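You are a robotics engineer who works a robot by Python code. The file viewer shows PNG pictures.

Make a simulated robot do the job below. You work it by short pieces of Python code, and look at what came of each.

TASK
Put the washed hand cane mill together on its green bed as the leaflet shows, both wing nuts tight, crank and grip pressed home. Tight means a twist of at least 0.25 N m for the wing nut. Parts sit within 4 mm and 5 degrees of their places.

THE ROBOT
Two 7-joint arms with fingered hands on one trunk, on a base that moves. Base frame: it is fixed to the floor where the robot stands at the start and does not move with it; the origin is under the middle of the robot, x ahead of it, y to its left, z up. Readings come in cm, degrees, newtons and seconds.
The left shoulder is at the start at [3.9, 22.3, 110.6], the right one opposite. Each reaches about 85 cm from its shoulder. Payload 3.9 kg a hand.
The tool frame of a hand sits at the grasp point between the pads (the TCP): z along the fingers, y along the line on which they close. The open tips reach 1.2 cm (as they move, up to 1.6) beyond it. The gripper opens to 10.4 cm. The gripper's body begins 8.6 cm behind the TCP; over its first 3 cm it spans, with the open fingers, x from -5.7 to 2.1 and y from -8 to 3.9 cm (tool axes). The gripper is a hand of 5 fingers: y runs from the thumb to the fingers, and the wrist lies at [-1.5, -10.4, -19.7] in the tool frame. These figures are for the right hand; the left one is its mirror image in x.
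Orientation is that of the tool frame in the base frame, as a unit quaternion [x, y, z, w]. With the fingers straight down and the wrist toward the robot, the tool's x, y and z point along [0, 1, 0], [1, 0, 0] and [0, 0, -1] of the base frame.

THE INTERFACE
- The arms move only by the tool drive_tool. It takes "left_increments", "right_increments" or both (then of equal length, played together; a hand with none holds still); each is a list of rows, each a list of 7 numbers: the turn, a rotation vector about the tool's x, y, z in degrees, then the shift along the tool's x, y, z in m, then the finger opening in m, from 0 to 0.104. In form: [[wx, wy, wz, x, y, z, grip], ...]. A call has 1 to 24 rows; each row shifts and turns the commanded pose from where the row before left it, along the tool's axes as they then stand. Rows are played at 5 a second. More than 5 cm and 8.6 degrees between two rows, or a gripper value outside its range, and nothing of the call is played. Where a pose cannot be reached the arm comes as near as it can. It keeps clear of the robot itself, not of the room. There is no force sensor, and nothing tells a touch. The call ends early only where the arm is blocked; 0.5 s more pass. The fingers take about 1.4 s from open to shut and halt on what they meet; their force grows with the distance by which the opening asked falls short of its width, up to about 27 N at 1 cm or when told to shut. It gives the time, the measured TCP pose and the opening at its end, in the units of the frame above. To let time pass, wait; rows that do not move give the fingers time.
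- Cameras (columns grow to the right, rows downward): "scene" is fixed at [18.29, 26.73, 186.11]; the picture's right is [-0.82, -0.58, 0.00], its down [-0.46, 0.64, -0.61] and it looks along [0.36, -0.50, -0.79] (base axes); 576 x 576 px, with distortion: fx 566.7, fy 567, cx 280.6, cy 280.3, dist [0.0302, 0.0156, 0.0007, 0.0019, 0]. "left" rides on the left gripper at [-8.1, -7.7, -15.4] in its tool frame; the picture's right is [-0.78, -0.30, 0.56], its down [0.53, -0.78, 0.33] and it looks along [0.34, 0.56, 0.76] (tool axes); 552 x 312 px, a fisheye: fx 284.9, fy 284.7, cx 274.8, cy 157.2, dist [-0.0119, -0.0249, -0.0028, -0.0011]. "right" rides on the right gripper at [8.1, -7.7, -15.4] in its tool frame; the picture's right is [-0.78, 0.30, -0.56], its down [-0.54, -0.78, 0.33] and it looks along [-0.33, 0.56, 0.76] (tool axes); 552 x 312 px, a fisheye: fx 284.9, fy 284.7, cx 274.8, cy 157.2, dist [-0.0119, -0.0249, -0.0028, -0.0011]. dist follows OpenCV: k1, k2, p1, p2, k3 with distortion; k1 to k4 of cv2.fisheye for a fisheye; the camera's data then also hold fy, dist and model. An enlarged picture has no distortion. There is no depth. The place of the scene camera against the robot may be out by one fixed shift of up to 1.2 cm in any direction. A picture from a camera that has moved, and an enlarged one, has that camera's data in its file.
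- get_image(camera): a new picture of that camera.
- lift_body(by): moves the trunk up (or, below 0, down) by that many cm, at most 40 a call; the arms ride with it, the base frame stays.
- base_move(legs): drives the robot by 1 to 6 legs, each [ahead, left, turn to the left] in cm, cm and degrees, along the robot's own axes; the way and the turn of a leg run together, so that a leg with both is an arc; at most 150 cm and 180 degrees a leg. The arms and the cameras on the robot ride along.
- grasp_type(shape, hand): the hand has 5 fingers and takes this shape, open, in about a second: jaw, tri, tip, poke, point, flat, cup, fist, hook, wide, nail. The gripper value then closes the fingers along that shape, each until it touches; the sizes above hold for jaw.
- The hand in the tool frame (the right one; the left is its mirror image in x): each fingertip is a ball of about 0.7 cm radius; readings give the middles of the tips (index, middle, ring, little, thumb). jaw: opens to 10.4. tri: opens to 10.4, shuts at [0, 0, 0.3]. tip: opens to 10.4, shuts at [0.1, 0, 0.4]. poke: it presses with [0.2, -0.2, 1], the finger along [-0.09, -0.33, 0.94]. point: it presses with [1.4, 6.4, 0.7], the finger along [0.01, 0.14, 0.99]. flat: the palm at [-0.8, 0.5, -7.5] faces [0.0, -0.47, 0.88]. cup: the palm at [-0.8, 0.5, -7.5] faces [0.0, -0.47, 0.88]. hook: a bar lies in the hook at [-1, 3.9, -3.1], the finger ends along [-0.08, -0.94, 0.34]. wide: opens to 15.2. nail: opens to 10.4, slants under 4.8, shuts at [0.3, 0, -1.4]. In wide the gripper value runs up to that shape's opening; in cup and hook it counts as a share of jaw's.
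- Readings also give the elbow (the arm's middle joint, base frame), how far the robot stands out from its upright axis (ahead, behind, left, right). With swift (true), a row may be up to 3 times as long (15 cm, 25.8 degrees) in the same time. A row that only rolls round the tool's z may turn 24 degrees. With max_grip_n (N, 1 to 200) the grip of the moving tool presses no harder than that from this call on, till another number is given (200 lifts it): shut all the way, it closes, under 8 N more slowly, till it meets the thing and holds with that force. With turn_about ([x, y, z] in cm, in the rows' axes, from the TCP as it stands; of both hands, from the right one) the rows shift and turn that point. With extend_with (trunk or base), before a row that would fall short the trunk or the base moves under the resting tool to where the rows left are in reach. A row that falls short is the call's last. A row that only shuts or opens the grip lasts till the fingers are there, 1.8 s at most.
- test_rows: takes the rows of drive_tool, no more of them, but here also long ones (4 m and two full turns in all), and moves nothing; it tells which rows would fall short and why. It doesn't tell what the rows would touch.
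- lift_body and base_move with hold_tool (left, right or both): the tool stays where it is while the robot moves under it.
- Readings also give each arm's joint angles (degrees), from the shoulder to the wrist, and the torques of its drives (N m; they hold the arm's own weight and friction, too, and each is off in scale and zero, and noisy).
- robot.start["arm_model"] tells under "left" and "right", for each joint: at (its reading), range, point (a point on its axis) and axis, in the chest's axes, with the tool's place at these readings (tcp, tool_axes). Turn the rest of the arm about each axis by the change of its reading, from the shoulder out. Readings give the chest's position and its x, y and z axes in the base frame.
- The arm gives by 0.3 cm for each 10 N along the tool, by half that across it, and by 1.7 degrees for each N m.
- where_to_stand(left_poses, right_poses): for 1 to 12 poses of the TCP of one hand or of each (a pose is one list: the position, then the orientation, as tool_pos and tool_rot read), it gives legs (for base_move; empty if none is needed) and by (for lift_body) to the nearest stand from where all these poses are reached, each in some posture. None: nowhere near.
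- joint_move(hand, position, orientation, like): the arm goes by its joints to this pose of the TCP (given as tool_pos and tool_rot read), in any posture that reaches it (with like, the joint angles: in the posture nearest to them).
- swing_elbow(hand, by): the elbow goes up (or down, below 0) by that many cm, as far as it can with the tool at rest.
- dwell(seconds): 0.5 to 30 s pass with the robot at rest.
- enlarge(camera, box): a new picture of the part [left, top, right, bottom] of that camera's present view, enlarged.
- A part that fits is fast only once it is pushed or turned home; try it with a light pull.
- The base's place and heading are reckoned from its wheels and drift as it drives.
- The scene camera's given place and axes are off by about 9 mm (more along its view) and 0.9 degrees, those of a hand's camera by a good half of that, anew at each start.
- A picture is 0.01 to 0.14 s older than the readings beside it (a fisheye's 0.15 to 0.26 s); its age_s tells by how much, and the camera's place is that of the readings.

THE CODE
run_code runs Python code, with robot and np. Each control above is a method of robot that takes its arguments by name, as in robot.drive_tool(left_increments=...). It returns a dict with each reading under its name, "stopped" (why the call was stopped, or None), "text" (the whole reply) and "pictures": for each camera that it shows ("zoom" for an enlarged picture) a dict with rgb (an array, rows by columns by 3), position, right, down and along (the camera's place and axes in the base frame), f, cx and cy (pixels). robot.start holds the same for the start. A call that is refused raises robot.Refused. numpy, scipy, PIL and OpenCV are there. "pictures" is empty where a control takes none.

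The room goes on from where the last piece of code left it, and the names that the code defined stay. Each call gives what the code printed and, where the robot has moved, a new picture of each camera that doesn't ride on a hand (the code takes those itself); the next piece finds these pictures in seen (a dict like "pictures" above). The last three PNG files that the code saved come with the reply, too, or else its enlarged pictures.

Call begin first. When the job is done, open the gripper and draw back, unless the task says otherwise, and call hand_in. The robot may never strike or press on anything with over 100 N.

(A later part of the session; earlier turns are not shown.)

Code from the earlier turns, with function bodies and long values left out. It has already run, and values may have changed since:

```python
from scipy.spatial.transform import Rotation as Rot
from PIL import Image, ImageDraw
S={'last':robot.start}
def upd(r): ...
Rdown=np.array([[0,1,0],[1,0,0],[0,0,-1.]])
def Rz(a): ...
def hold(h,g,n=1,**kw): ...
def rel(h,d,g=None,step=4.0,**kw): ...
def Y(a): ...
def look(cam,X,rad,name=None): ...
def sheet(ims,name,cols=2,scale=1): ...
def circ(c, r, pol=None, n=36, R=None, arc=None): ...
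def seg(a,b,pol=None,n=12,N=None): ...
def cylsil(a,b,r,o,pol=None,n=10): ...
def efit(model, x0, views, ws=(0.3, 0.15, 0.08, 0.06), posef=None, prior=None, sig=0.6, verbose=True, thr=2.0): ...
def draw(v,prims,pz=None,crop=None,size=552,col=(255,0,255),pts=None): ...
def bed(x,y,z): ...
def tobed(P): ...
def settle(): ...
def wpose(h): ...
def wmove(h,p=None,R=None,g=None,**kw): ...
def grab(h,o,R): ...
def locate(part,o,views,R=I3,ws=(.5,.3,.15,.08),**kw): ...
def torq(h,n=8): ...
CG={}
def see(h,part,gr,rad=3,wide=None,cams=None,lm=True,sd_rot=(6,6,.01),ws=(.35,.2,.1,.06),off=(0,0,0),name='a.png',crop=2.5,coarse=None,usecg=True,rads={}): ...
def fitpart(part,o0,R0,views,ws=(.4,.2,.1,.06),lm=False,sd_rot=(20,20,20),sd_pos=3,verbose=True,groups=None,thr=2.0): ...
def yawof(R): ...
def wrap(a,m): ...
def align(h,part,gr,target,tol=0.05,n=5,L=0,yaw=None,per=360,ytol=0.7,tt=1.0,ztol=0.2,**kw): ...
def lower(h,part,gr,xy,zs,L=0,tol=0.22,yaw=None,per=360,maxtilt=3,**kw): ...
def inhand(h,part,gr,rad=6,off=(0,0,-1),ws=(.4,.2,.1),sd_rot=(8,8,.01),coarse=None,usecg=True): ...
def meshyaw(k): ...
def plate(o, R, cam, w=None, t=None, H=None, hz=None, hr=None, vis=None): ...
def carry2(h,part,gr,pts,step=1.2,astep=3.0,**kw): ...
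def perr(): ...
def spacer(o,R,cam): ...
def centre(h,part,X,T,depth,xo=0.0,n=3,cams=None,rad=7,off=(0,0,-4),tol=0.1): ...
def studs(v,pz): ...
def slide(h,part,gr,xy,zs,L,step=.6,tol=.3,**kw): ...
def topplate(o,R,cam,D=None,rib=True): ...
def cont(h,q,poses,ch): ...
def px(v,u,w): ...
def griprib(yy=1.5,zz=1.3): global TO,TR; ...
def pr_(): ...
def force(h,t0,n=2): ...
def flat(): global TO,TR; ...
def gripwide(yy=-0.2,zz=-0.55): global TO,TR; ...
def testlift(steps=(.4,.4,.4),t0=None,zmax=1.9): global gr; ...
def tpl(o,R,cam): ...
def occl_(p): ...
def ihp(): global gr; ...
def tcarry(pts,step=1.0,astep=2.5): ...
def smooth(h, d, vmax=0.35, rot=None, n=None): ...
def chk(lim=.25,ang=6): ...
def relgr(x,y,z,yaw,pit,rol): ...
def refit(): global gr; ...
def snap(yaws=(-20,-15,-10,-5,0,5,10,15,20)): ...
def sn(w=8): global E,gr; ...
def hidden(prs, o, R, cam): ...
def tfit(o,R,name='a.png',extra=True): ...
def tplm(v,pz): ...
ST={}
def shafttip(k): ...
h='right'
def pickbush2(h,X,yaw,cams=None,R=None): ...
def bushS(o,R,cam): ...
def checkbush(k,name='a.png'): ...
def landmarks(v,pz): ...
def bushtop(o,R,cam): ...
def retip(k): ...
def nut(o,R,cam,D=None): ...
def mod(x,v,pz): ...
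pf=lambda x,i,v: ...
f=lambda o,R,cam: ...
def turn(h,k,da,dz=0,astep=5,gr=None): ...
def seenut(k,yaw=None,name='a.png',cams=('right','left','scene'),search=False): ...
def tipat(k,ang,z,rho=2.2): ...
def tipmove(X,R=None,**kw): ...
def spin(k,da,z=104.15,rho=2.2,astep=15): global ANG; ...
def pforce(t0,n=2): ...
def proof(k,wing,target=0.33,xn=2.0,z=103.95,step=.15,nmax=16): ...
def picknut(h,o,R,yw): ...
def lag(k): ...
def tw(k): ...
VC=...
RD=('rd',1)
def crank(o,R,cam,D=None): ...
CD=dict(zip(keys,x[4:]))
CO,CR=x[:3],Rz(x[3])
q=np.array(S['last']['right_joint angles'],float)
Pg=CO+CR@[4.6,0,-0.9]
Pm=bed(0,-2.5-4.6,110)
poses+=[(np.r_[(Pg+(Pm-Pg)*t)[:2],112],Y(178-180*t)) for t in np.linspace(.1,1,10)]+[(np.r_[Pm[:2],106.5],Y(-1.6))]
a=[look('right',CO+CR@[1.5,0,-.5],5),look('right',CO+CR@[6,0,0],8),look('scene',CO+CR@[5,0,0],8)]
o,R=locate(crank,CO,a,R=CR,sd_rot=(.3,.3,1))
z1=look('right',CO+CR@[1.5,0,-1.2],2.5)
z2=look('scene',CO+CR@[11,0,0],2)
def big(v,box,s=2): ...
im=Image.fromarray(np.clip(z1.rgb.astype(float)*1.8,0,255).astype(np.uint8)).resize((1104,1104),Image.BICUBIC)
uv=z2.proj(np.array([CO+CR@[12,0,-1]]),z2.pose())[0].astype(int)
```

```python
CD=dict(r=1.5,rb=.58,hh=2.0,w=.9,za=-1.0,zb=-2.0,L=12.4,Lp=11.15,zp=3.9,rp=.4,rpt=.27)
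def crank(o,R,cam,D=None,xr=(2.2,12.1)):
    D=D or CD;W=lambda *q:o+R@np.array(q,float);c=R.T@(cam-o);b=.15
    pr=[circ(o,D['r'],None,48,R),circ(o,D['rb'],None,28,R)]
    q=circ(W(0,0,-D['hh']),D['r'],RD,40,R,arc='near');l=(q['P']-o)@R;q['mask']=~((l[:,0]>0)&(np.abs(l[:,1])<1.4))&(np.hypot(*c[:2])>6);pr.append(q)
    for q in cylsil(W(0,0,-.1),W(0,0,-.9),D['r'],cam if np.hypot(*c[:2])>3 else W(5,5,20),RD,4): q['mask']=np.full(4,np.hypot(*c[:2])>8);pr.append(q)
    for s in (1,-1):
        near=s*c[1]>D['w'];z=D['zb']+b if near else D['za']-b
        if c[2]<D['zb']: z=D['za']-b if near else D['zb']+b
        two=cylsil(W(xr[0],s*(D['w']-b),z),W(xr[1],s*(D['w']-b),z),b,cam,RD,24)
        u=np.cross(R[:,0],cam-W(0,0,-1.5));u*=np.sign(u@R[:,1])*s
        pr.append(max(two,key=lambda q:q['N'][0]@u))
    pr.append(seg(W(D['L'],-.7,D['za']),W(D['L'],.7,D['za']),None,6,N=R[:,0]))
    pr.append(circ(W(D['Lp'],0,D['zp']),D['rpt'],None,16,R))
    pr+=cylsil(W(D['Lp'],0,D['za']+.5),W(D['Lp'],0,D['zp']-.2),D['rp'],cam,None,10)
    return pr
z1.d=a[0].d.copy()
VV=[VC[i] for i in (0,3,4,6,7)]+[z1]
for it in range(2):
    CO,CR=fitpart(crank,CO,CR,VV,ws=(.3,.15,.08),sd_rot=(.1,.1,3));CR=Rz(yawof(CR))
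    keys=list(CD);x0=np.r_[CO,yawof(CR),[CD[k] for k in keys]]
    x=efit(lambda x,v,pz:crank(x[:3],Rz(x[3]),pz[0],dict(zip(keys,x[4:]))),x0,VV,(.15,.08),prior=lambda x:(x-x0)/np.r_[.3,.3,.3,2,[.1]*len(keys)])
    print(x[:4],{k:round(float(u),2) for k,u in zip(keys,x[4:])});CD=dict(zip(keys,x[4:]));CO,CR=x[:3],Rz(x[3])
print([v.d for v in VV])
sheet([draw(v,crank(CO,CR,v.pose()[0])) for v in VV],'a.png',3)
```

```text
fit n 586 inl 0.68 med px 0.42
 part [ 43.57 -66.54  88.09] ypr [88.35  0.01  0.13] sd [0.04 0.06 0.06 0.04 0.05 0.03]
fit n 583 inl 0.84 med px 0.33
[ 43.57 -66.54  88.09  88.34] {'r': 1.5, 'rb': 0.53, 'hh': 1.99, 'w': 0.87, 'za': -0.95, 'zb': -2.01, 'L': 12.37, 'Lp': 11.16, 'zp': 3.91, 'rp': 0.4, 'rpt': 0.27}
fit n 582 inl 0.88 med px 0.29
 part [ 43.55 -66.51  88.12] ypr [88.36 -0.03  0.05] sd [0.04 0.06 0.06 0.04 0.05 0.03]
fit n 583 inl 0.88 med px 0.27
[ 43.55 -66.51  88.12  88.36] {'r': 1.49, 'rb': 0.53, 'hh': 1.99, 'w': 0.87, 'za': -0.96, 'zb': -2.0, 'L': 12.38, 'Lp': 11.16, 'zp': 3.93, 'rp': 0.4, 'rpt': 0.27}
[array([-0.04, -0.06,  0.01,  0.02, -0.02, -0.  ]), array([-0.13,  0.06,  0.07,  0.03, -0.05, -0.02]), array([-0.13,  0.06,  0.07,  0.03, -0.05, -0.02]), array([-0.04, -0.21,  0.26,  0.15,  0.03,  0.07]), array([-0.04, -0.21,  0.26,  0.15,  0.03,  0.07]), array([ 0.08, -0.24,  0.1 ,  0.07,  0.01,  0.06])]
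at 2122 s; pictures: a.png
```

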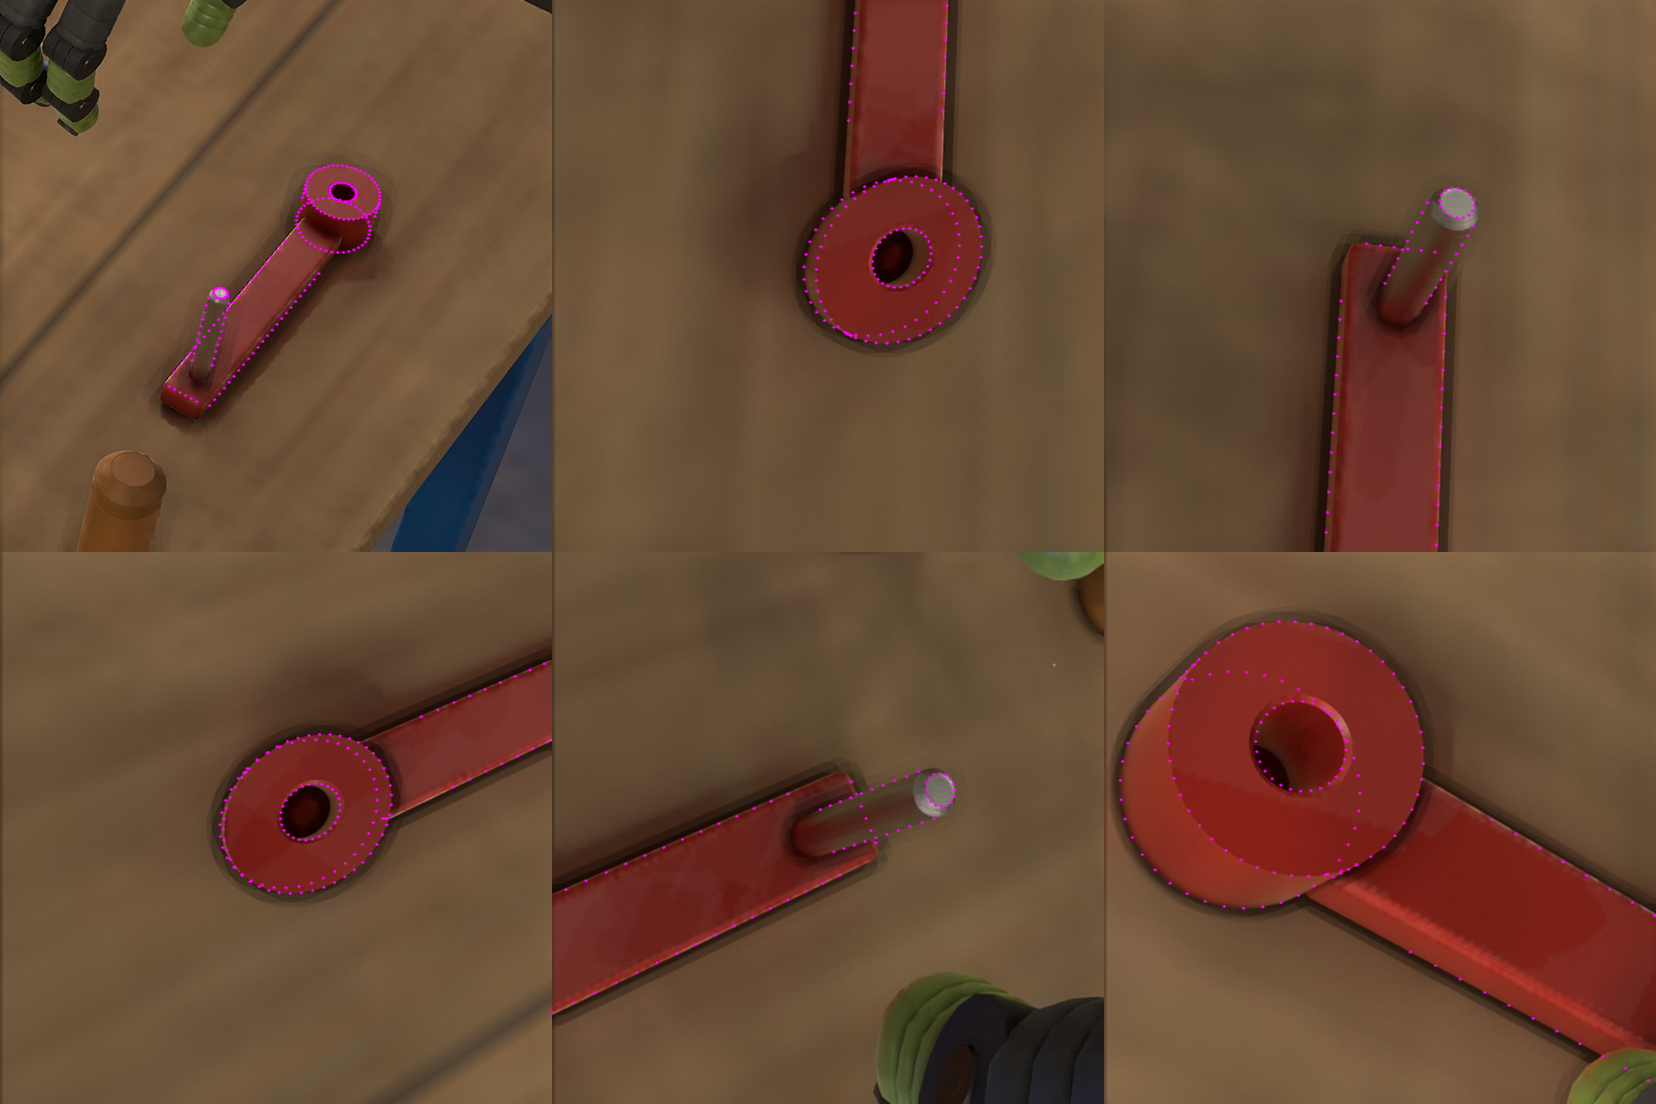

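```python
def crankH(o,R,cam): return crank(o,R,cam,xr=(2.0,5.5))[:7]
gr=grab(h,CO,CR);CG.pop(h,None)
KW=dict(rad=4,off=(0,0,-1),sd_rot=(.5,.5,3),ws=(.3,.15,.08),usecg=False)
_,oi,_=inhand(h,crankH,gr,**KW);print(inhand.Ri)
p,T=wpose(h);rel(h,T@np.r_[oi[0]-4.75,oi[1],0]+[0,0,-1.6],step=.5);hold(h,0.03,3)
gr=grab(h,CO,CR);_,oi,_=inhand(h,crankH,gr,**KW);print(inhand.Ri,S['last']['right_fingertips'])
t0=torq(h,4)
for i in range(10):
    rel(h,[0,0,-.3 if i<2 else -.12],step=.3);F=pforce(t0,2);print(i,wpose(h)[0],F.round(1))
    if F[2]<-2.5: break
gr=grab(h,CO,CR);_,oi,_=inhand(h,crankH,gr,**KW);print(inhand.Ri,S['last']['right_fingertips'])
w=look('right',wpose(h)[0],6)
sheet([draw(inhand.v,crankH(*inhand.pose,inhand.v.pose()[0])),draw(w,[]),draw(look('scene',wpose(h)[0],5),[])],'a.png',3)
```

```text
t 2122.4 w 4.06 inl 0.84 in hand [ 4.93 -0.38  1.64] axis [0.02 0.06]
[[-1.  0.  0.]
 [ 0.  1.  0.]
 [-0.  0. -1.]]
  t 2125.8 w 2.84 inl 0.81 in hand [4.72 0.06 0.02] axis [-0.08  0.02]
[[-1.  0. -0.]
 [ 0.  1.  0.]
 [ 0.  0. -1.]] [[0.91, 2.12, 0.43], [-0.92, 2.19, 0.47], [-2.47, -0.75, -5.5], [-3.61, -0.72, -6.17], [-0.03, -2.36, 0.24]]
0 [ 44.04 -61.9   87.82] [-0.   0.1  0.3]
1 [ 43.94 -61.93  87.55] [-0.2 -0.1 -0.2]
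2 [ 43.92 -61.94  87.4 ] [ 0.  -0.   0.1]
3 [ 43.91 -61.98  87.3 ] [-0.2  0.2 -0. ]
4 [ 44.01 -61.82  87.32] [-0.1  0.2  0.2]
5 [ 44.04 -61.86  87.15] [-0.2  0.1 -2.4]
6 [ 43.88 -61.87  87.26] [ 1.2 -0.3 -5.1]
  t 2139.4 w 3.04 inl 0.84 in hand [ 4.75  0.05 -0.92] axis [-0.07 -0.24]
[[-1.  0. -0.]
 [ 0.  1. -0.]
 [ 0. -0. -1.]] [[0.81, 2.17, 0.48], [-0.92, 2.19, 0.47], [-2.55, -0.73, -5.68], [-3.69, -0.82, -6.25], [0.04, -2.4, 0.29]]
at 2139 s; pictures: scene, a.png
```

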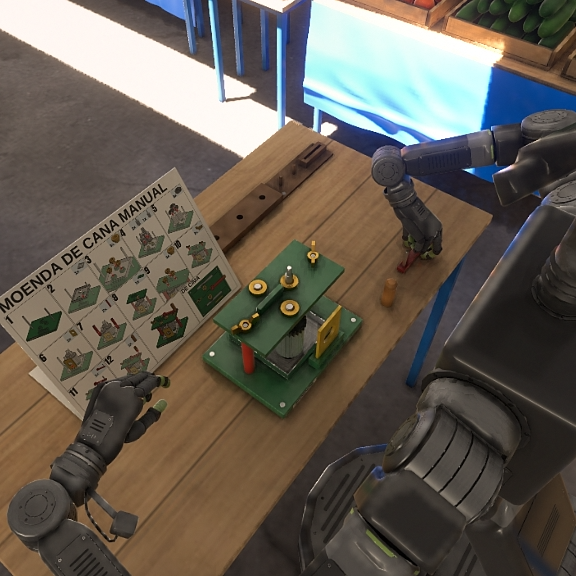

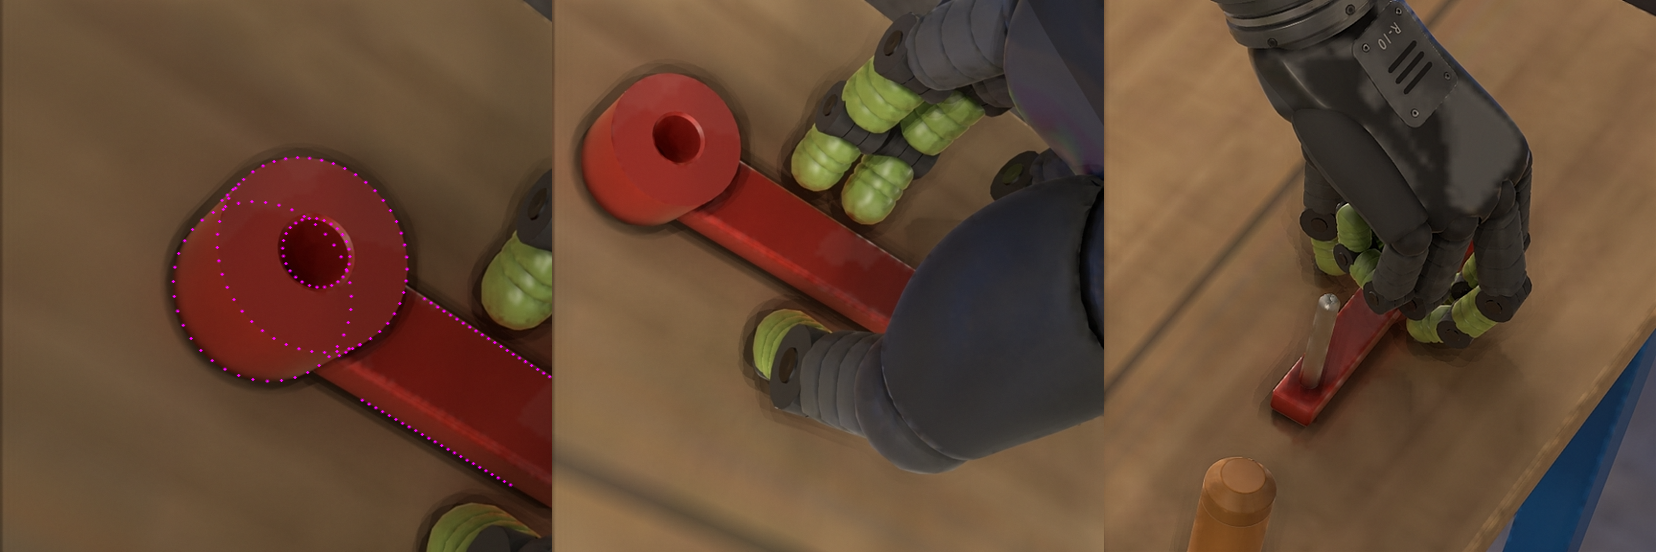

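```python
hold(h,0.022,3,max_grip_n=15);print(S['last']['right_grip_width'],S['last']['right_fingertips'],pforce(t0,2))
hold(h,0.014,3);print(S['last']['right_grip_width'],S['last']['right_fingertips'],pforce(t0,2))
hold(h,0.006,4);upd(robot.dwell(seconds=1.0));print(S['last']['right_grip_width'],S['last']['right_fingertips'],pforce(t0,2))
KW=dict(rad=4,off=(0,0,-1),sd_rot=(4,4,4),ws=(.3,.15,.08))
gr,oi,_=inhand(h,crankH,gr,**KW);print(np.degrees(inhand.Ri))
smooth(h,[0,0,.8],vmax=.2)
gr,oi,_=inhand(h,crankH,gr,**KW);print(np.degrees(inhand.Ri),S['last']['right_fingertips'],pforce(t0,4))
upd(robot.dwell(seconds=5.0))
gr,oi,_=inhand(h,crankH,gr,**KW);print(np.degrees(inhand.Ri),S['last']['right_fingertips'])
w=look('right',wpose(h)[0],6)
sheet([draw(inhand.v,crankH(*inhand.pose,inhand.v.pose()[0])),draw(w,[]),draw(look('scene',wpose(h)[0],5),[])],'a.png',3)
```

```text
2.41 [[0.81, 1.62, 0.31], [-0.92, 1.76, 0.3], [-2.51, -0.57, -6.29], [-3.65, -0.66, -6.9], [-0.02, -1.57, 0.29]] [ 0.54  0.25 -5.19]
1.75 [[0.88, 1.33, 0.28], [-0.8, 1.57, 0.32], [-2.49, -0.55, -6.48], [-3.68, -0.63, -6.99], [0.03, -1.41, 0.21]] [ 0.76  0.04 -4.56]
1.63 [[0.89, 1.41, 0.39], [-0.92, 1.39, 0.26], [-2.49, -0.55, -6.48], [-3.61, -0.47, -7.0], [0.03, -1.41, 0.21]] [ 0.37  0.21 -4.55]
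  t 2148.0 w 1.49 inl 0.85 in hand [ 4.75 -0.07 -0.99] axis [ 0.63 -1.48]
[[-57.29  -0.12   0.63]
 [ -0.13  57.28  -1.48]
 [ -0.63  -1.48 -57.27]]
  t 2150.2 w 1.44 inl 0.77 in hand [ 4.7  -0.09 -0.96] axis [-0.46 -0.14]
[[-57.29   0.96  -0.46]
 [  0.97  57.29  -0.14]
 [  0.45  -0.15 -57.29]] [[0.89, 1.41, 0.39], [-0.92, 1.39, 0.26], [-2.49, -0.55, -6.48], [-3.61, -0.47, -7.0], [-0.04, -1.4, 0.25]] [-0.04  0.15  1.2 ]
  t 2157.8 w 1.29 inl 0.78 in hand [ 4.73 -0.09 -0.92] axis [-0.51  1.71]
[[-57.28   1.34  -0.51]
 [  1.32  57.25   1.71]
 [  0.55   1.7  -57.27]] [[0.71, 1.42, 0.42], [-0.8, 1.37, 0.38], [-2.49, -0.55, -6.48], [-3.61, -0.47, -7.0], [0.0, -1.35, 0.27]]
at 2158 s; pictures: scene, a.png
```

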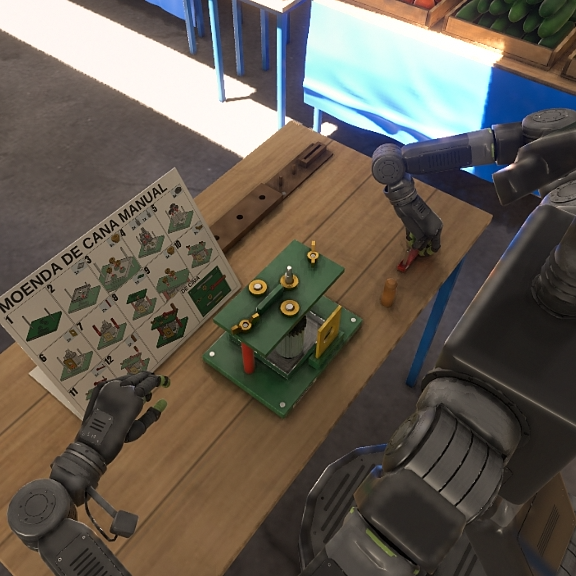

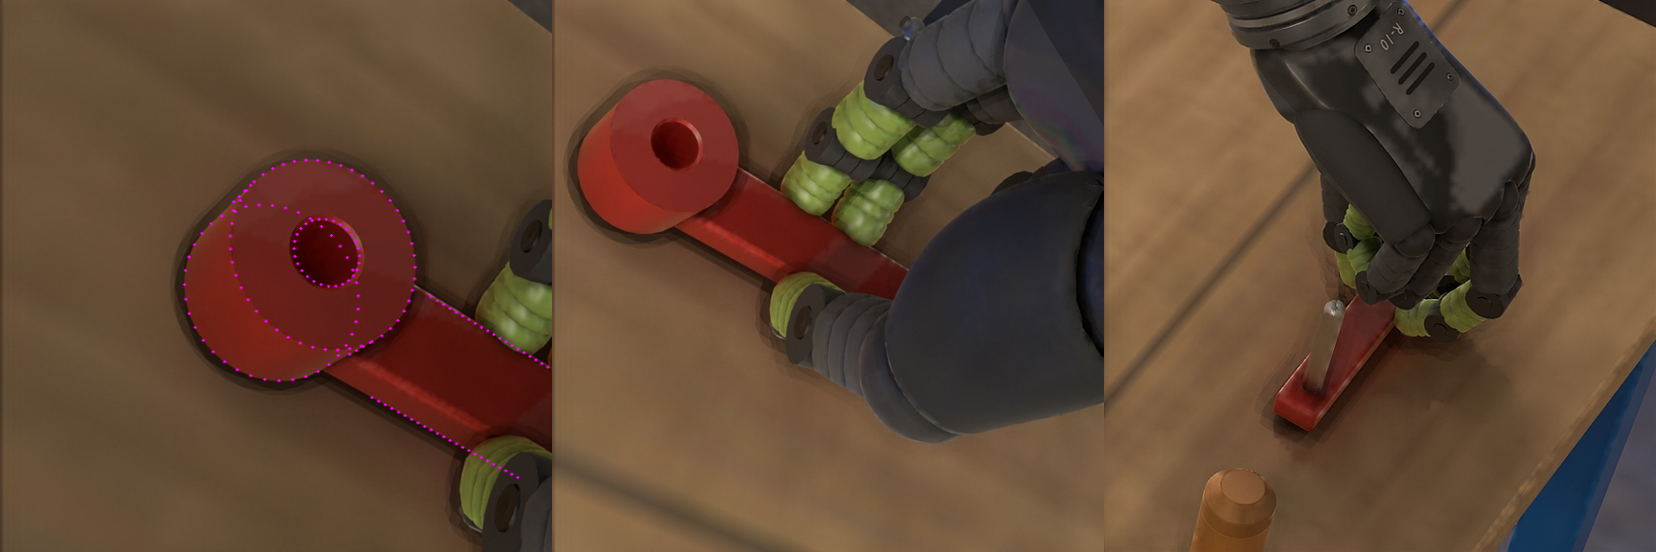

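```python
for i in range(3):
    upd(robot.dwell(seconds=6.0))
    gr,oi,_=inhand(h,crankH,gr,**KW);print(np.degrees(inhand.Ri[1,0]),S['last']['right_fingertips'],pforce(t0,2))
w=look('right',wpose(h)[0],6)
sheet([draw(inhand.v,crankH(*inhand.pose,inhand.v.pose()[0])),draw(w,[]),draw(look('scene',wpose(h)[0],5),[])],'a.png',3)
```

```text
t 2164.4 w 1.33 inl 0.78 in hand [ 4.76 -0.09 -0.85] axis [0.63 1.19]
0.9209746197573265 [[0.71, 1.42, 0.42], [-0.8, 1.37, 0.38], [-2.49, -0.55, -6.48], [-3.61, -0.47, -7.0], [0.0, -1.35, 0.27]] [0.08 0.11 1.33]
  t 2172.1 w 1.33 inl 0.78 in hand [ 4.76 -0.09 -0.85] axis [0.61 1.2 ]
0.9417381483726733 [[0.71, 1.42, 0.42], [-0.8, 1.37, 0.38], [-2.49, -0.55, -6.48], [-3.61, -0.47, -7.0], [0.0, -1.35, 0.27]] [-0.35  0.19  0.77]
  t 2179.7 w 1.29 inl 0.78 in hand [ 4.72 -0.05 -0.99] axis [-1.2   0.39]
0.3462157354734786 [[0.87, 1.42, 0.36], [-1.05, 1.47, 0.34], [-2.49, -0.55, -6.48], [-3.61, -0.47, -7.0], [0.0, -1.35, 0.27]] [0.04 0.04 1.5 ]
at 2181 s; pictures: scene, a.png
```

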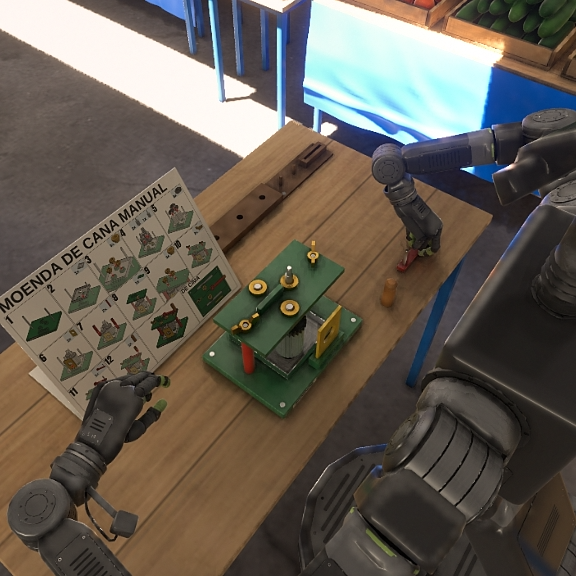

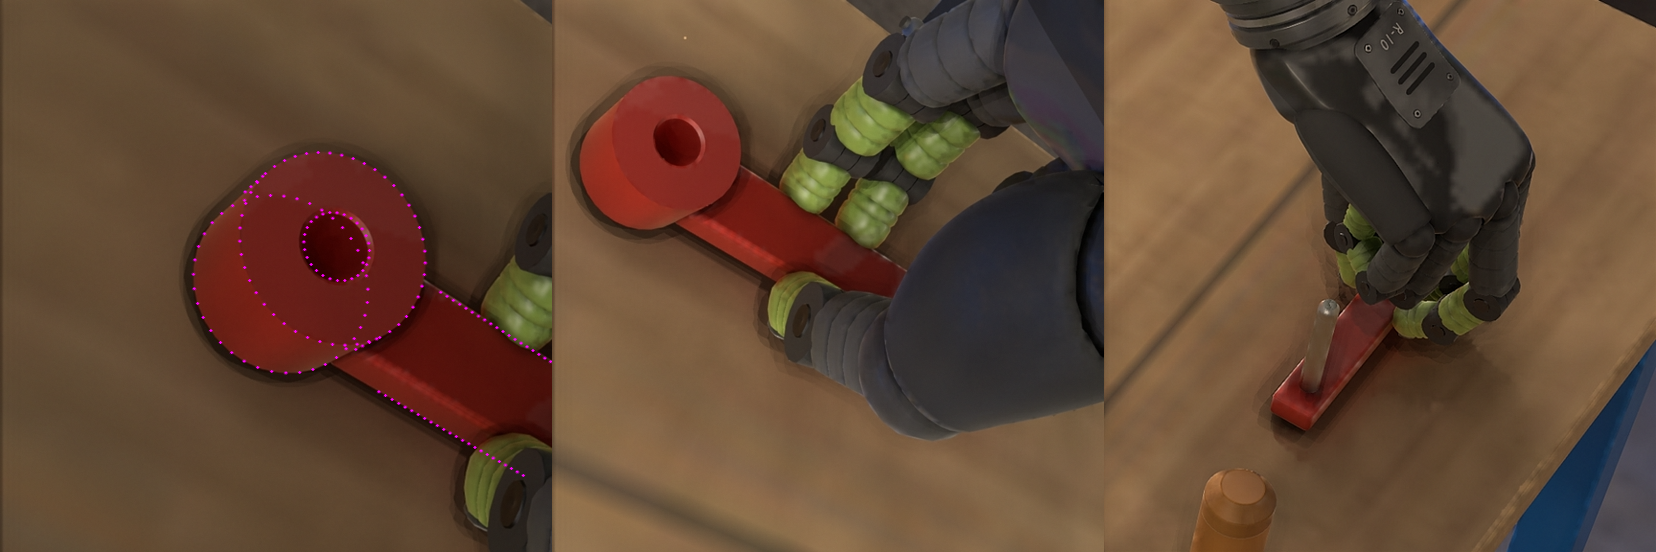

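```python
hold(h,0.0095,3)
for i in range(4):
    upd(robot.dwell(seconds=4.0))
    gr,oi,_=inhand(h,crankH,gr,**KW);print(np.degrees(inhand.Ri[1,0]),S['last']['right_fingertips'])
print(pforce(t0,3))
```

```text
t 2186.5 w 1.46 inl 0.76 in hand [ 4.76 -0.08 -1.  ] axis [-1.27  0.22]
0.6802681162516886 [[0.87, 1.42, 0.36], [-0.98, 1.44, 0.42], [-2.49, -0.55, -6.48], [-3.61, -0.47, -7.0], [0.02, -1.38, 0.27]]
  t 2191.1 w 1.53 inl 0.78 in hand [ 4.75 -0.05 -1.01] axis [-1.3   1.23]
0.9474557415717204 [[0.87, 1.42, 0.36], [-0.98, 1.44, 0.42], [-2.49, -0.55, -6.48], [-3.61, -0.47, -7.0], [-0.02, -1.41, 0.28]]
  t 2195.7 w 1.53 inl 0.77 in hand [ 4.75 -0.05 -1.01] axis [-1.33  1.24]
0.9768921446849511 [[0.87, 1.42, 0.36], [-0.98, 1.44, 0.42], [-2.49, -0.55, -6.48], [-3.61, -0.47, -7.0], [-0.02, -1.41, 0.28]]
  t 2200.3 w 1.53 inl 0.76 in hand [ 4.75 -0.05 -1.01] axis [-1.32  1.2 ]
0.9522461226689258 [[0.87, 1.42, 0.36], [-0.98, 1.44, 0.42], [-2.49, -0.55, -6.48], [-3.61, -0.47, -7.0], [-0.02, -1.41, 0.28]]
[-0.03  0.11  1.23]
at 2202 s; pictures: scene, 4931_zoom.png, 4934_zoom.png, 4937_zoom.png
```

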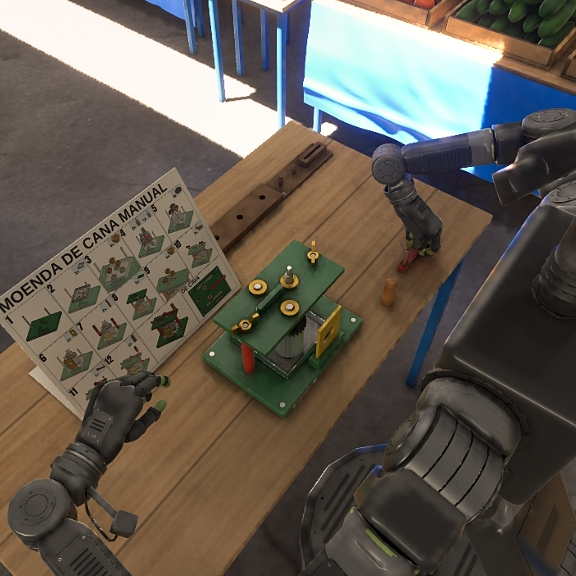

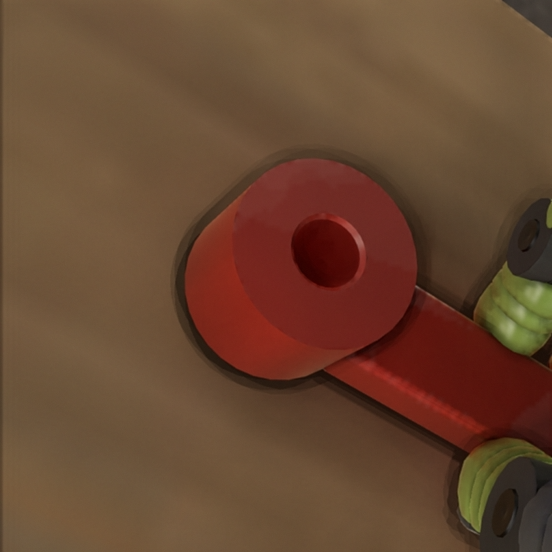

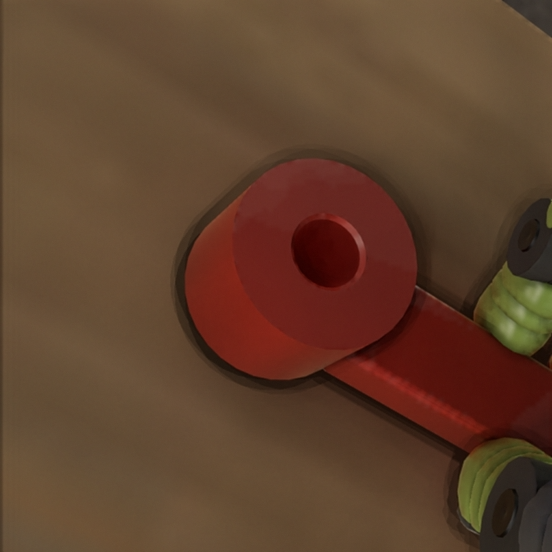

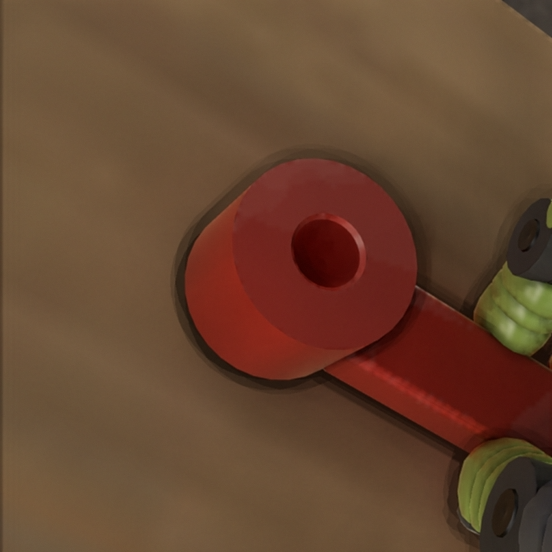

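```python
def legs(pts,vmax=.9):
    global gr
    _,o0,_=inhand(h,crankH,gr,**KW)
    for P,yaw in pts:
        p,T=wpose(h);T2=Y(yaw)
        smooth(h,np.array(P)-p,vmax=vmax,rot=np.degrees(Rot.from_matrix(T2@T.T).as_rotvec()))
        gr,oi,inl=inhand(h,crankH,gr,**KW);print('    ',wpose(h)[0],S['last']['right_joint angles'])
        if S['last'][h+'_grip_width']<1.15 or np.linalg.norm(oi-o0)>.4 or inl<.3: raise RuntimeError('slip')
legs([((48,-62,89.5),140),((52,-60,90.5),90),((53,-56,100),75)])
sheet([draw(inhand.v,crankH(*inhand.pose,inhand.v.pose()[0])),draw(look('scene',wpose(h)[0],5),[])],'a.png',3)
```

```text
t 2202.4 w 1.48 inl 0.78 in hand [ 4.73 -0.15 -0.96] axis [-0.57  0.34]
  t 2207.4 w 1.48 inl 0.76 in hand [ 4.74 -0.12 -0.96] axis [-0.56  0.6 ]
     [ 48.02 -62.06  89.44] [48.1, 66.5, -63.6, 87.5, 106.0, -96.8, -123.0]
  t 2213.3 w 1.52 inl 0.77 in hand [ 4.67 -0.11 -0.93] axis [-0.28  1.24]
     [ 52.   -60.01  90.69] [43.0, 74.1, -60.4, 92.6, 115.6, -67.2, -85.9]
  t 2218.7 w 1.52 inl 0.77 in hand [ 4.71 -0.04 -0.91] axis [-0.14  1.  ]
     [ 52.96 -56.1   99.89] [49.4, 79.0, -55.5, 106.8, 112.0, -64.4, -57.3]
at 2219 s; pictures: scene, a.png
```

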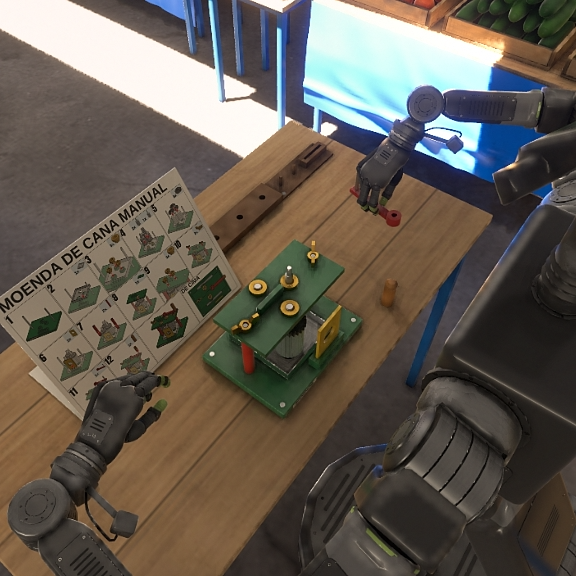

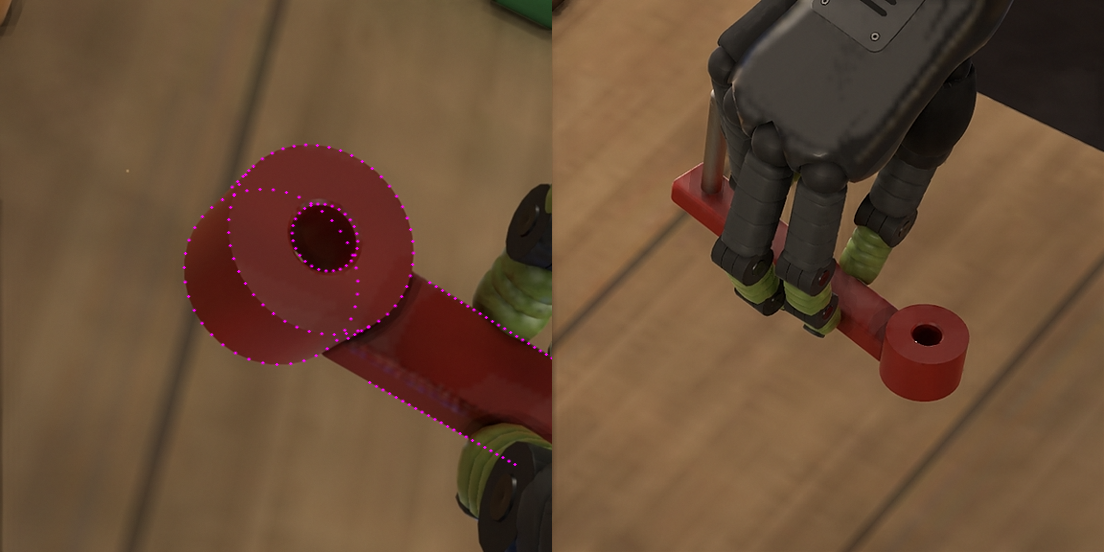

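```python
Pm=bed(0,-2.5-4.72,110.3)
path=[((54,-52,110.5),65),((54.6,-42,110.5),35),(Pm,-1.6)]
q=np.array(S['last']['right_joint angles'],float)
ps=[];p0,y0=wpose(h)[0],75
for P,y in path+[(Pm-[0,0,4],-1.6)]:
    for t in (.33,.67,1): ps.append((p0+(np.array(P)-p0)*t,Y(y0+(y-y0)*t)))
    p0,y0=np.array(P,float),y
res=cont('right',q,ps,None)
for qq,e,m in res: print(qq.round(0),'%.2f %.0f'%(e,m))
assert max(r[1] for r in res)<.1
legs(path)
sheet([draw(inhand.v,crankH(*inhand.pose,inhand.v.pose()[0])),draw(look('left',bed(0,-5,107),8),[]),draw(look('scene',wpose(h)[0],5),[])],'a.png',3)
```

```text
[ 53.  79. -54. 110. 111. -66. -49.] 0.00 34
[ 57.  78. -52. 112. 109. -68. -40.] 0.00 32
[ 62.  77. -50. 114. 108. -72. -31.] 0.00 30
[ 63.  74. -51. 120.  98. -68. -12.] 0.00 24
[ 65.  70. -52. 126.  86. -70.   9.] 0.00 18
[ 67.  63. -54. 130.  74. -75.  29.] 0.00 14
[ 70.  53. -58. 133.  63. -86.  50.] 0.00 11
[ 75.  42. -64. 133.  56. -98.  69.] 0.00 11
[  80.   31.  -71.  130.   54. -108.   87.] 0.00 7
[  81.   32.  -75.  130.   53. -105.   89.] 0.00 10
[  82.   33.  -79.  130.   52. -102.   91.] 0.00 13
[  82.   34.  -82.  130.   50. -100.   92.] 0.00 14
  t 2219.3 w 1.52 inl 0.80 in hand [ 4.71 -0.03 -0.9 ] axis [-0.13  0.98]
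  t 2224.9 w 1.53 inl 0.80 in hand [ 4.75  0.06 -0.95] axis [-0.85 -0.17]
     [ 54.08 -51.91 110.55] [64.0, 76.5, -52.0, 114.0, 107.9, -71.3, -30.4]
  t 2231.1 w 1.49 inl 0.74 in hand [ 4.71 -0.07 -0.98] axis [-0.84  1.63]
     [ 54.63 -42.05 110.57] [68.9, 63.3, -55.9, 130.6, 74.2, -75.0, 29.7]
  t 2237.1 w 1.47 inl 0.75 in hand [ 4.75  0.   -0.91] axis [-0.49  0.91]
     [ 54.48 -30.94 110.37] [86.5, 32.8, -78.8, 129.9, 56.2, -102.4, 91.0]
at 2237 s; pictures: scene, a.png
```

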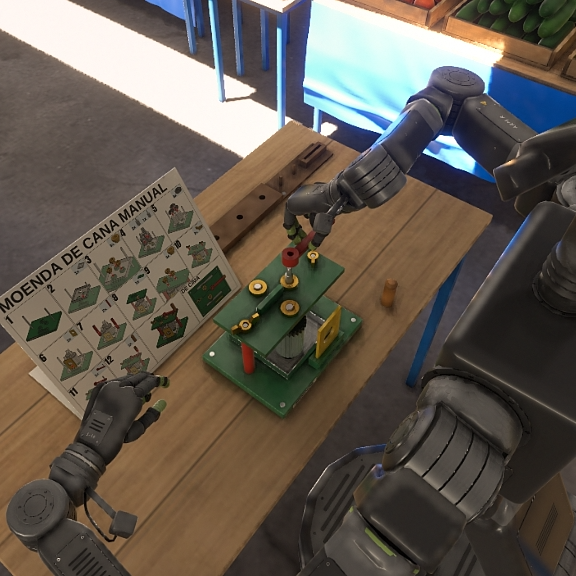

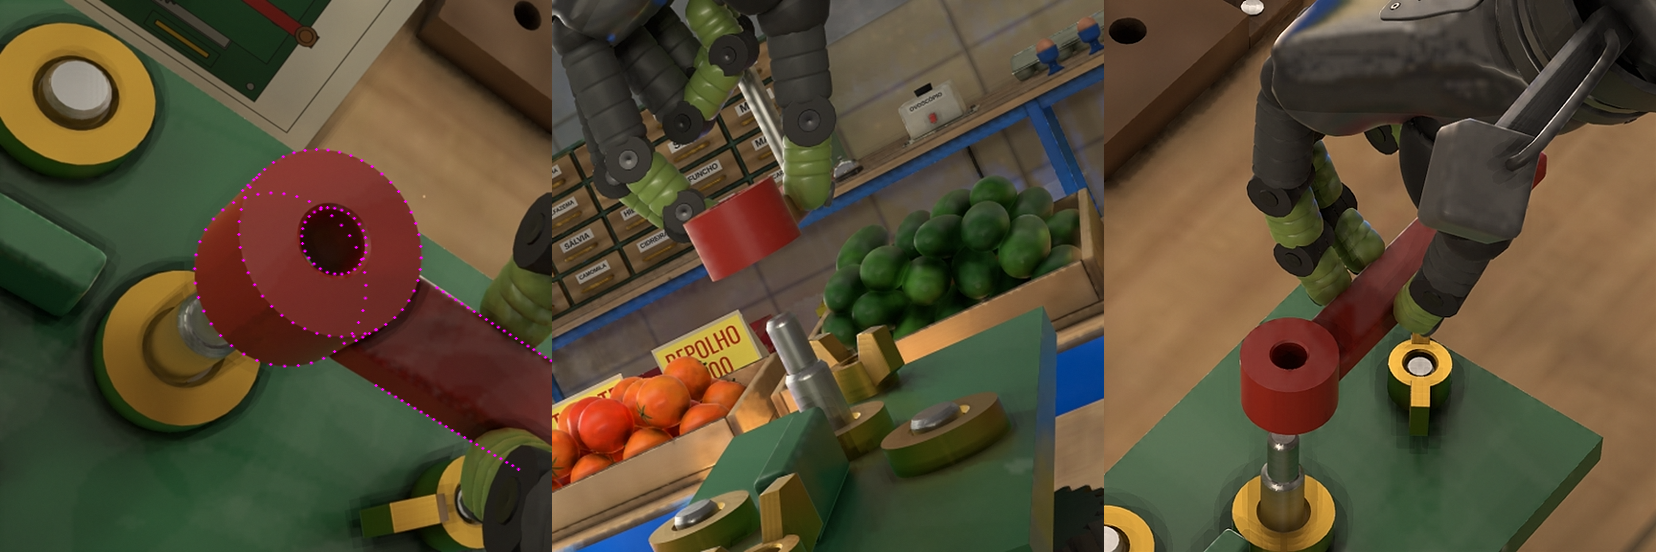

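```python
def crankV(o,R,cam):
    c=R.T@(cam-o);D=CD;W=lambda *q:o+R@np.array(q,float)
    if c[2]<0.25*np.hypot(*c[:2]):   # side view: hub only
        pr=[circ(o,1.5,RD,40,R,arc='near'),circ(W(0,0,-2),1.5,RD,40,R,arc='near')]+cylsil(W(0,0,-.1),W(0,0,-1.9),1.5,cam,RD,10)
        for q in pr[:2]: q['N']=np.tile(R[:,2]*(1 if q is pr[0] else -1),(40,1));l=(q['P']-o)@R;q['arc']=None;q['mask']=l[:,:2]@c[:2]/np.hypot(*c[:2])>.4
        return pr
    return crank(o,R,cam,xr=(2.0,5.5 if c[2]<40 else 4.0))[:7]
def shaftm(o,cam,lo=True):
    pr=cylsil(o-[0,0,2.0],o-[0,0,2.9],.7,cam,None,8)
    if lo: pr+=cylsil(o-[0,0,.25],o-[0,0,1.6],.5,cam,None,10)
    return pr
SK=dict(rad=3.5,cams=['right','left','scene'],wide=(bed(0,-2,102),12),off=(0,0,-2.5),sd_rot=(4,4,4),crop=1.3)
gr=see(h,crankV,gr,**SK)
def shaftfit(lo=True):
    vs=[v for v in see.views[:3] if v.cam!='right'];s0=np.r_[ST[2][:2],107.1] if 'SH' not in globals() else SH
    x=efit(lambda x,v,pz:shaftm(s0+np.r_[x,0],pz[0],lo),np.zeros(2),vs,(.2,.1,.06),verbose=False);s=s0+np.r_[x,0]
    o,R=see.pose;e=o-2*R[:,2]-s
    print('   shaft',tobed(s)[0],'inl %.2f'%efit.inl,'hub bottom - shaft top',e)
    sheet([draw(v,crankV(o,R,v.pose()[0])+shaftm(s,v.pose()[0],lo)+[circ(s,.39,None,16)],crop=1.2) for v in see.views[:3]],'a.png',3);return s
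SH=shaftfit()
```

```text
n 928 inl 0.77 bed [ -0.12  -2.46 111.16] tilt [ 1.09 -0.06] yaw -91.9 in hand [ 4.77  0.01 -0.82] dev [-0.1   0.03  0.19 -0.09 -0.12  0.01]
   shaft [  0.05  -2.45 107.1 ] inl 0.97 hub bottom - shaft top [-0.21  0.    2.06]
at 2238 s; pictures: scene, a.png
```

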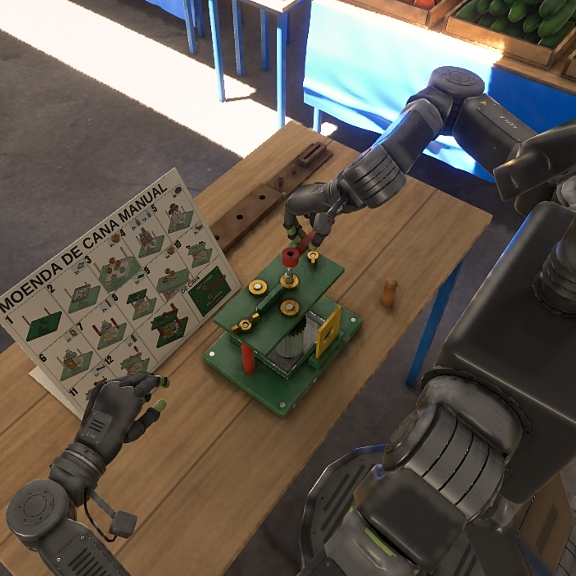

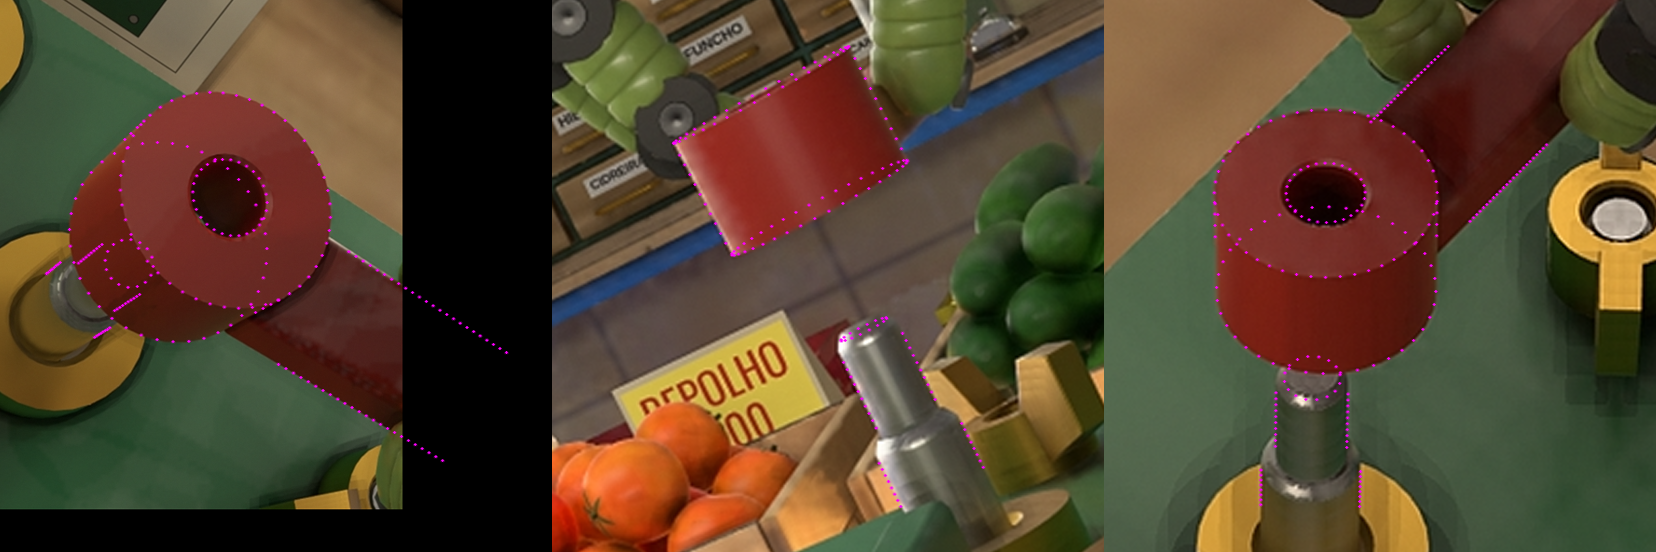

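```python
gr=align(h,crankV,gr,np.r_[SH[:2],109.45],tol=.05,n=5,L=2,yaw=-91.6,ytol=2,tt=1.0,**SK)
SH=shaftfit()
```

```text
n 963 inl 0.79 bed [ -0.12  -2.45 109.52] tilt [ 0.06 -0.11] yaw -91.0 in hand [ 4.73 -0.14 -0.76] dev [-0.09  0.13  0.01 -0.15  0.02 -0.09]
n 966 inl 0.76 bed [ -0.    -2.48 109.39] tilt [ 0.12 -0.11] yaw -91.5 in hand [ 4.66 -0.09 -0.74] dev [-0.12  0.07  0.18 -0.1  -0.03 -0.06]
n 961 inl 0.76 bed [ -0.01  -2.47 109.4 ] tilt [ 0.11 -0.07] yaw -91.5 in hand [ 4.66 -0.09 -0.74] dev [-0.12  0.07  0.19 -0.1  -0.03 -0.07]
n 959 inl 0.77 bed [  0.02  -2.42 109.48] tilt [ 0.09 -0.09] yaw -91.5 in hand [ 4.64 -0.15 -0.84] dev [-0.06  0.1   0.03 -0.07 -0.04  0.03]
n 964 inl 0.77 bed [  0.01  -2.42 109.48] tilt [ 0.15 -0.09] yaw -91.5 in hand [ 4.65 -0.15 -0.85] dev [-0.05  0.11  0.03 -0.07 -0.04  0.03]
   err [-0.04  0.04]
   shaft [  0.06  -2.48 107.1 ] inl 0.96 hub bottom - shaft top [-0.05  0.07  0.38]
at 2244 s; pictures: scene, a.png
```

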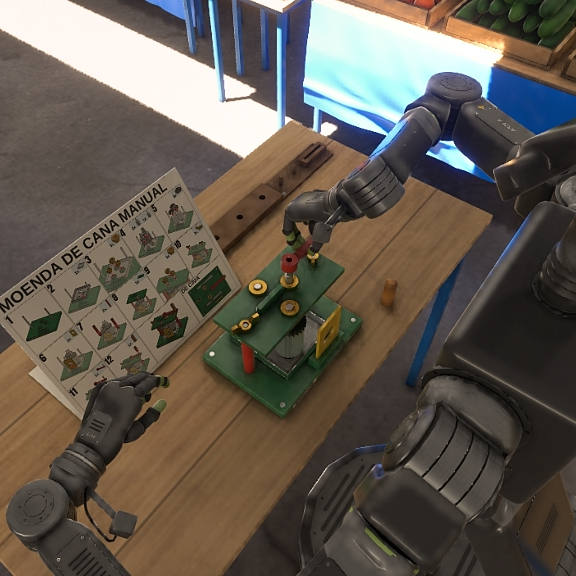

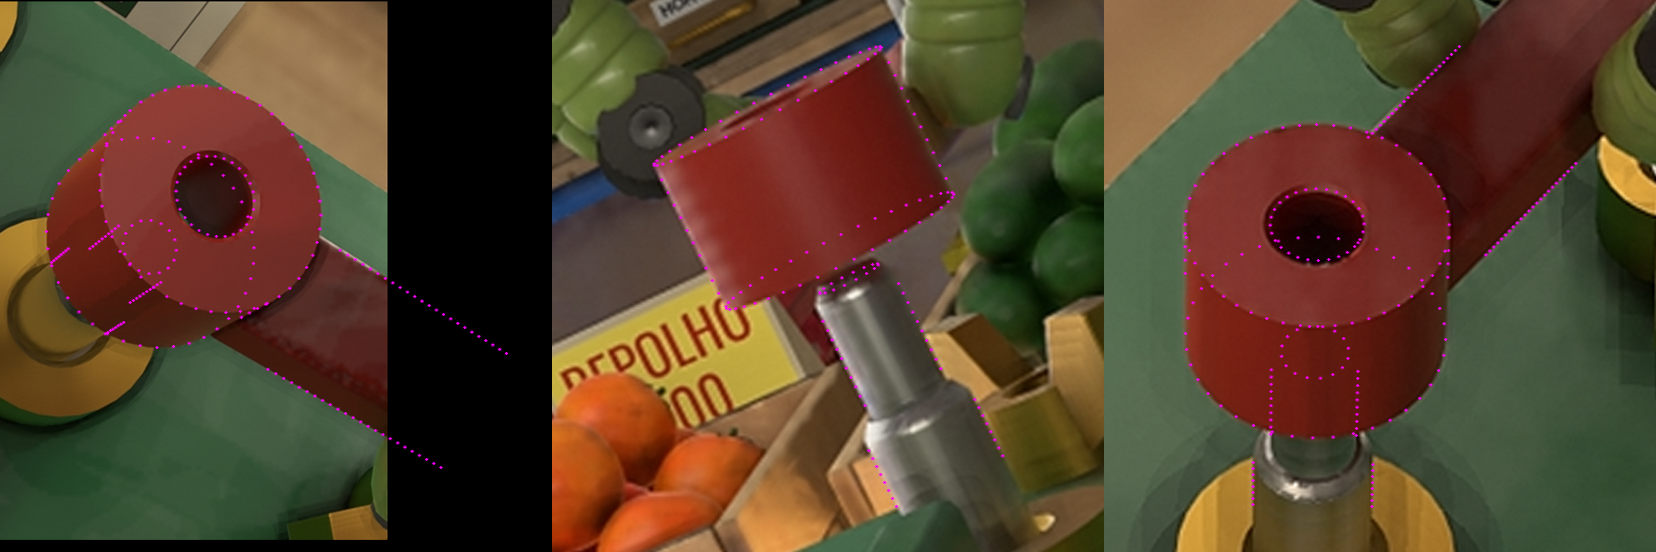

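```python
t0=torq(h,3)
for z in (109.1,108.8,108.5,108.2):
    gr,ok=lower(h,crankV,gr,SH,[z],L=2,yaw=-91.6,maxtilt=2.5,**SK);print('    F',pforce(t0,2).round(1))
    if not ok: break
shaftfit(False);
```

```text
n 958 inl 0.77 bed [ -0.01  -2.46 109.13] tilt [ 0.04 -0.1 ] yaw -91.4 in hand [ 4.73 -0.22 -0.84] dev [-0.03  0.12  0.06  0.05  0.13 -0.09]
    F [-0.4 -0.   0.4]
n 954 inl 0.77 bed [ -0.01  -2.52 109.01] tilt [ 0.35 -1.64] yaw -90.5 in hand [ 4.65 -0.23 -1.04] dev [-0.02  0.02  0.05  0.04  0.01 -0.04]
    F [-0.4  0.1  0.3]
n 956 inl 0.78 bed [  0.09  -2.54 108.44] tilt [ 0.   -1.12] yaw -91.1 in hand [ 4.61 -0.3  -0.94] dev [-0.04  0.12  0.04  0.01 -0.06 -0.09]
    F [-0.  -0.2 -0.2]
n 959 inl 0.79 bed [  0.13  -2.46 108.09] tilt [-0.28  0.63] yaw -92.1 in hand [ 4.79 -0.18 -0.92] dev [-0.04  0.08  0.08 -0.09 -0.08 -0.17]
    F [ 0.1 -0.3 -0.3]
   shaft [  0.1   -2.48 107.1 ] inl 0.86 hub bottom - shaft top [ 0.04  0.   -1.01]
at 2255 s; pictures: scene, a.png
```

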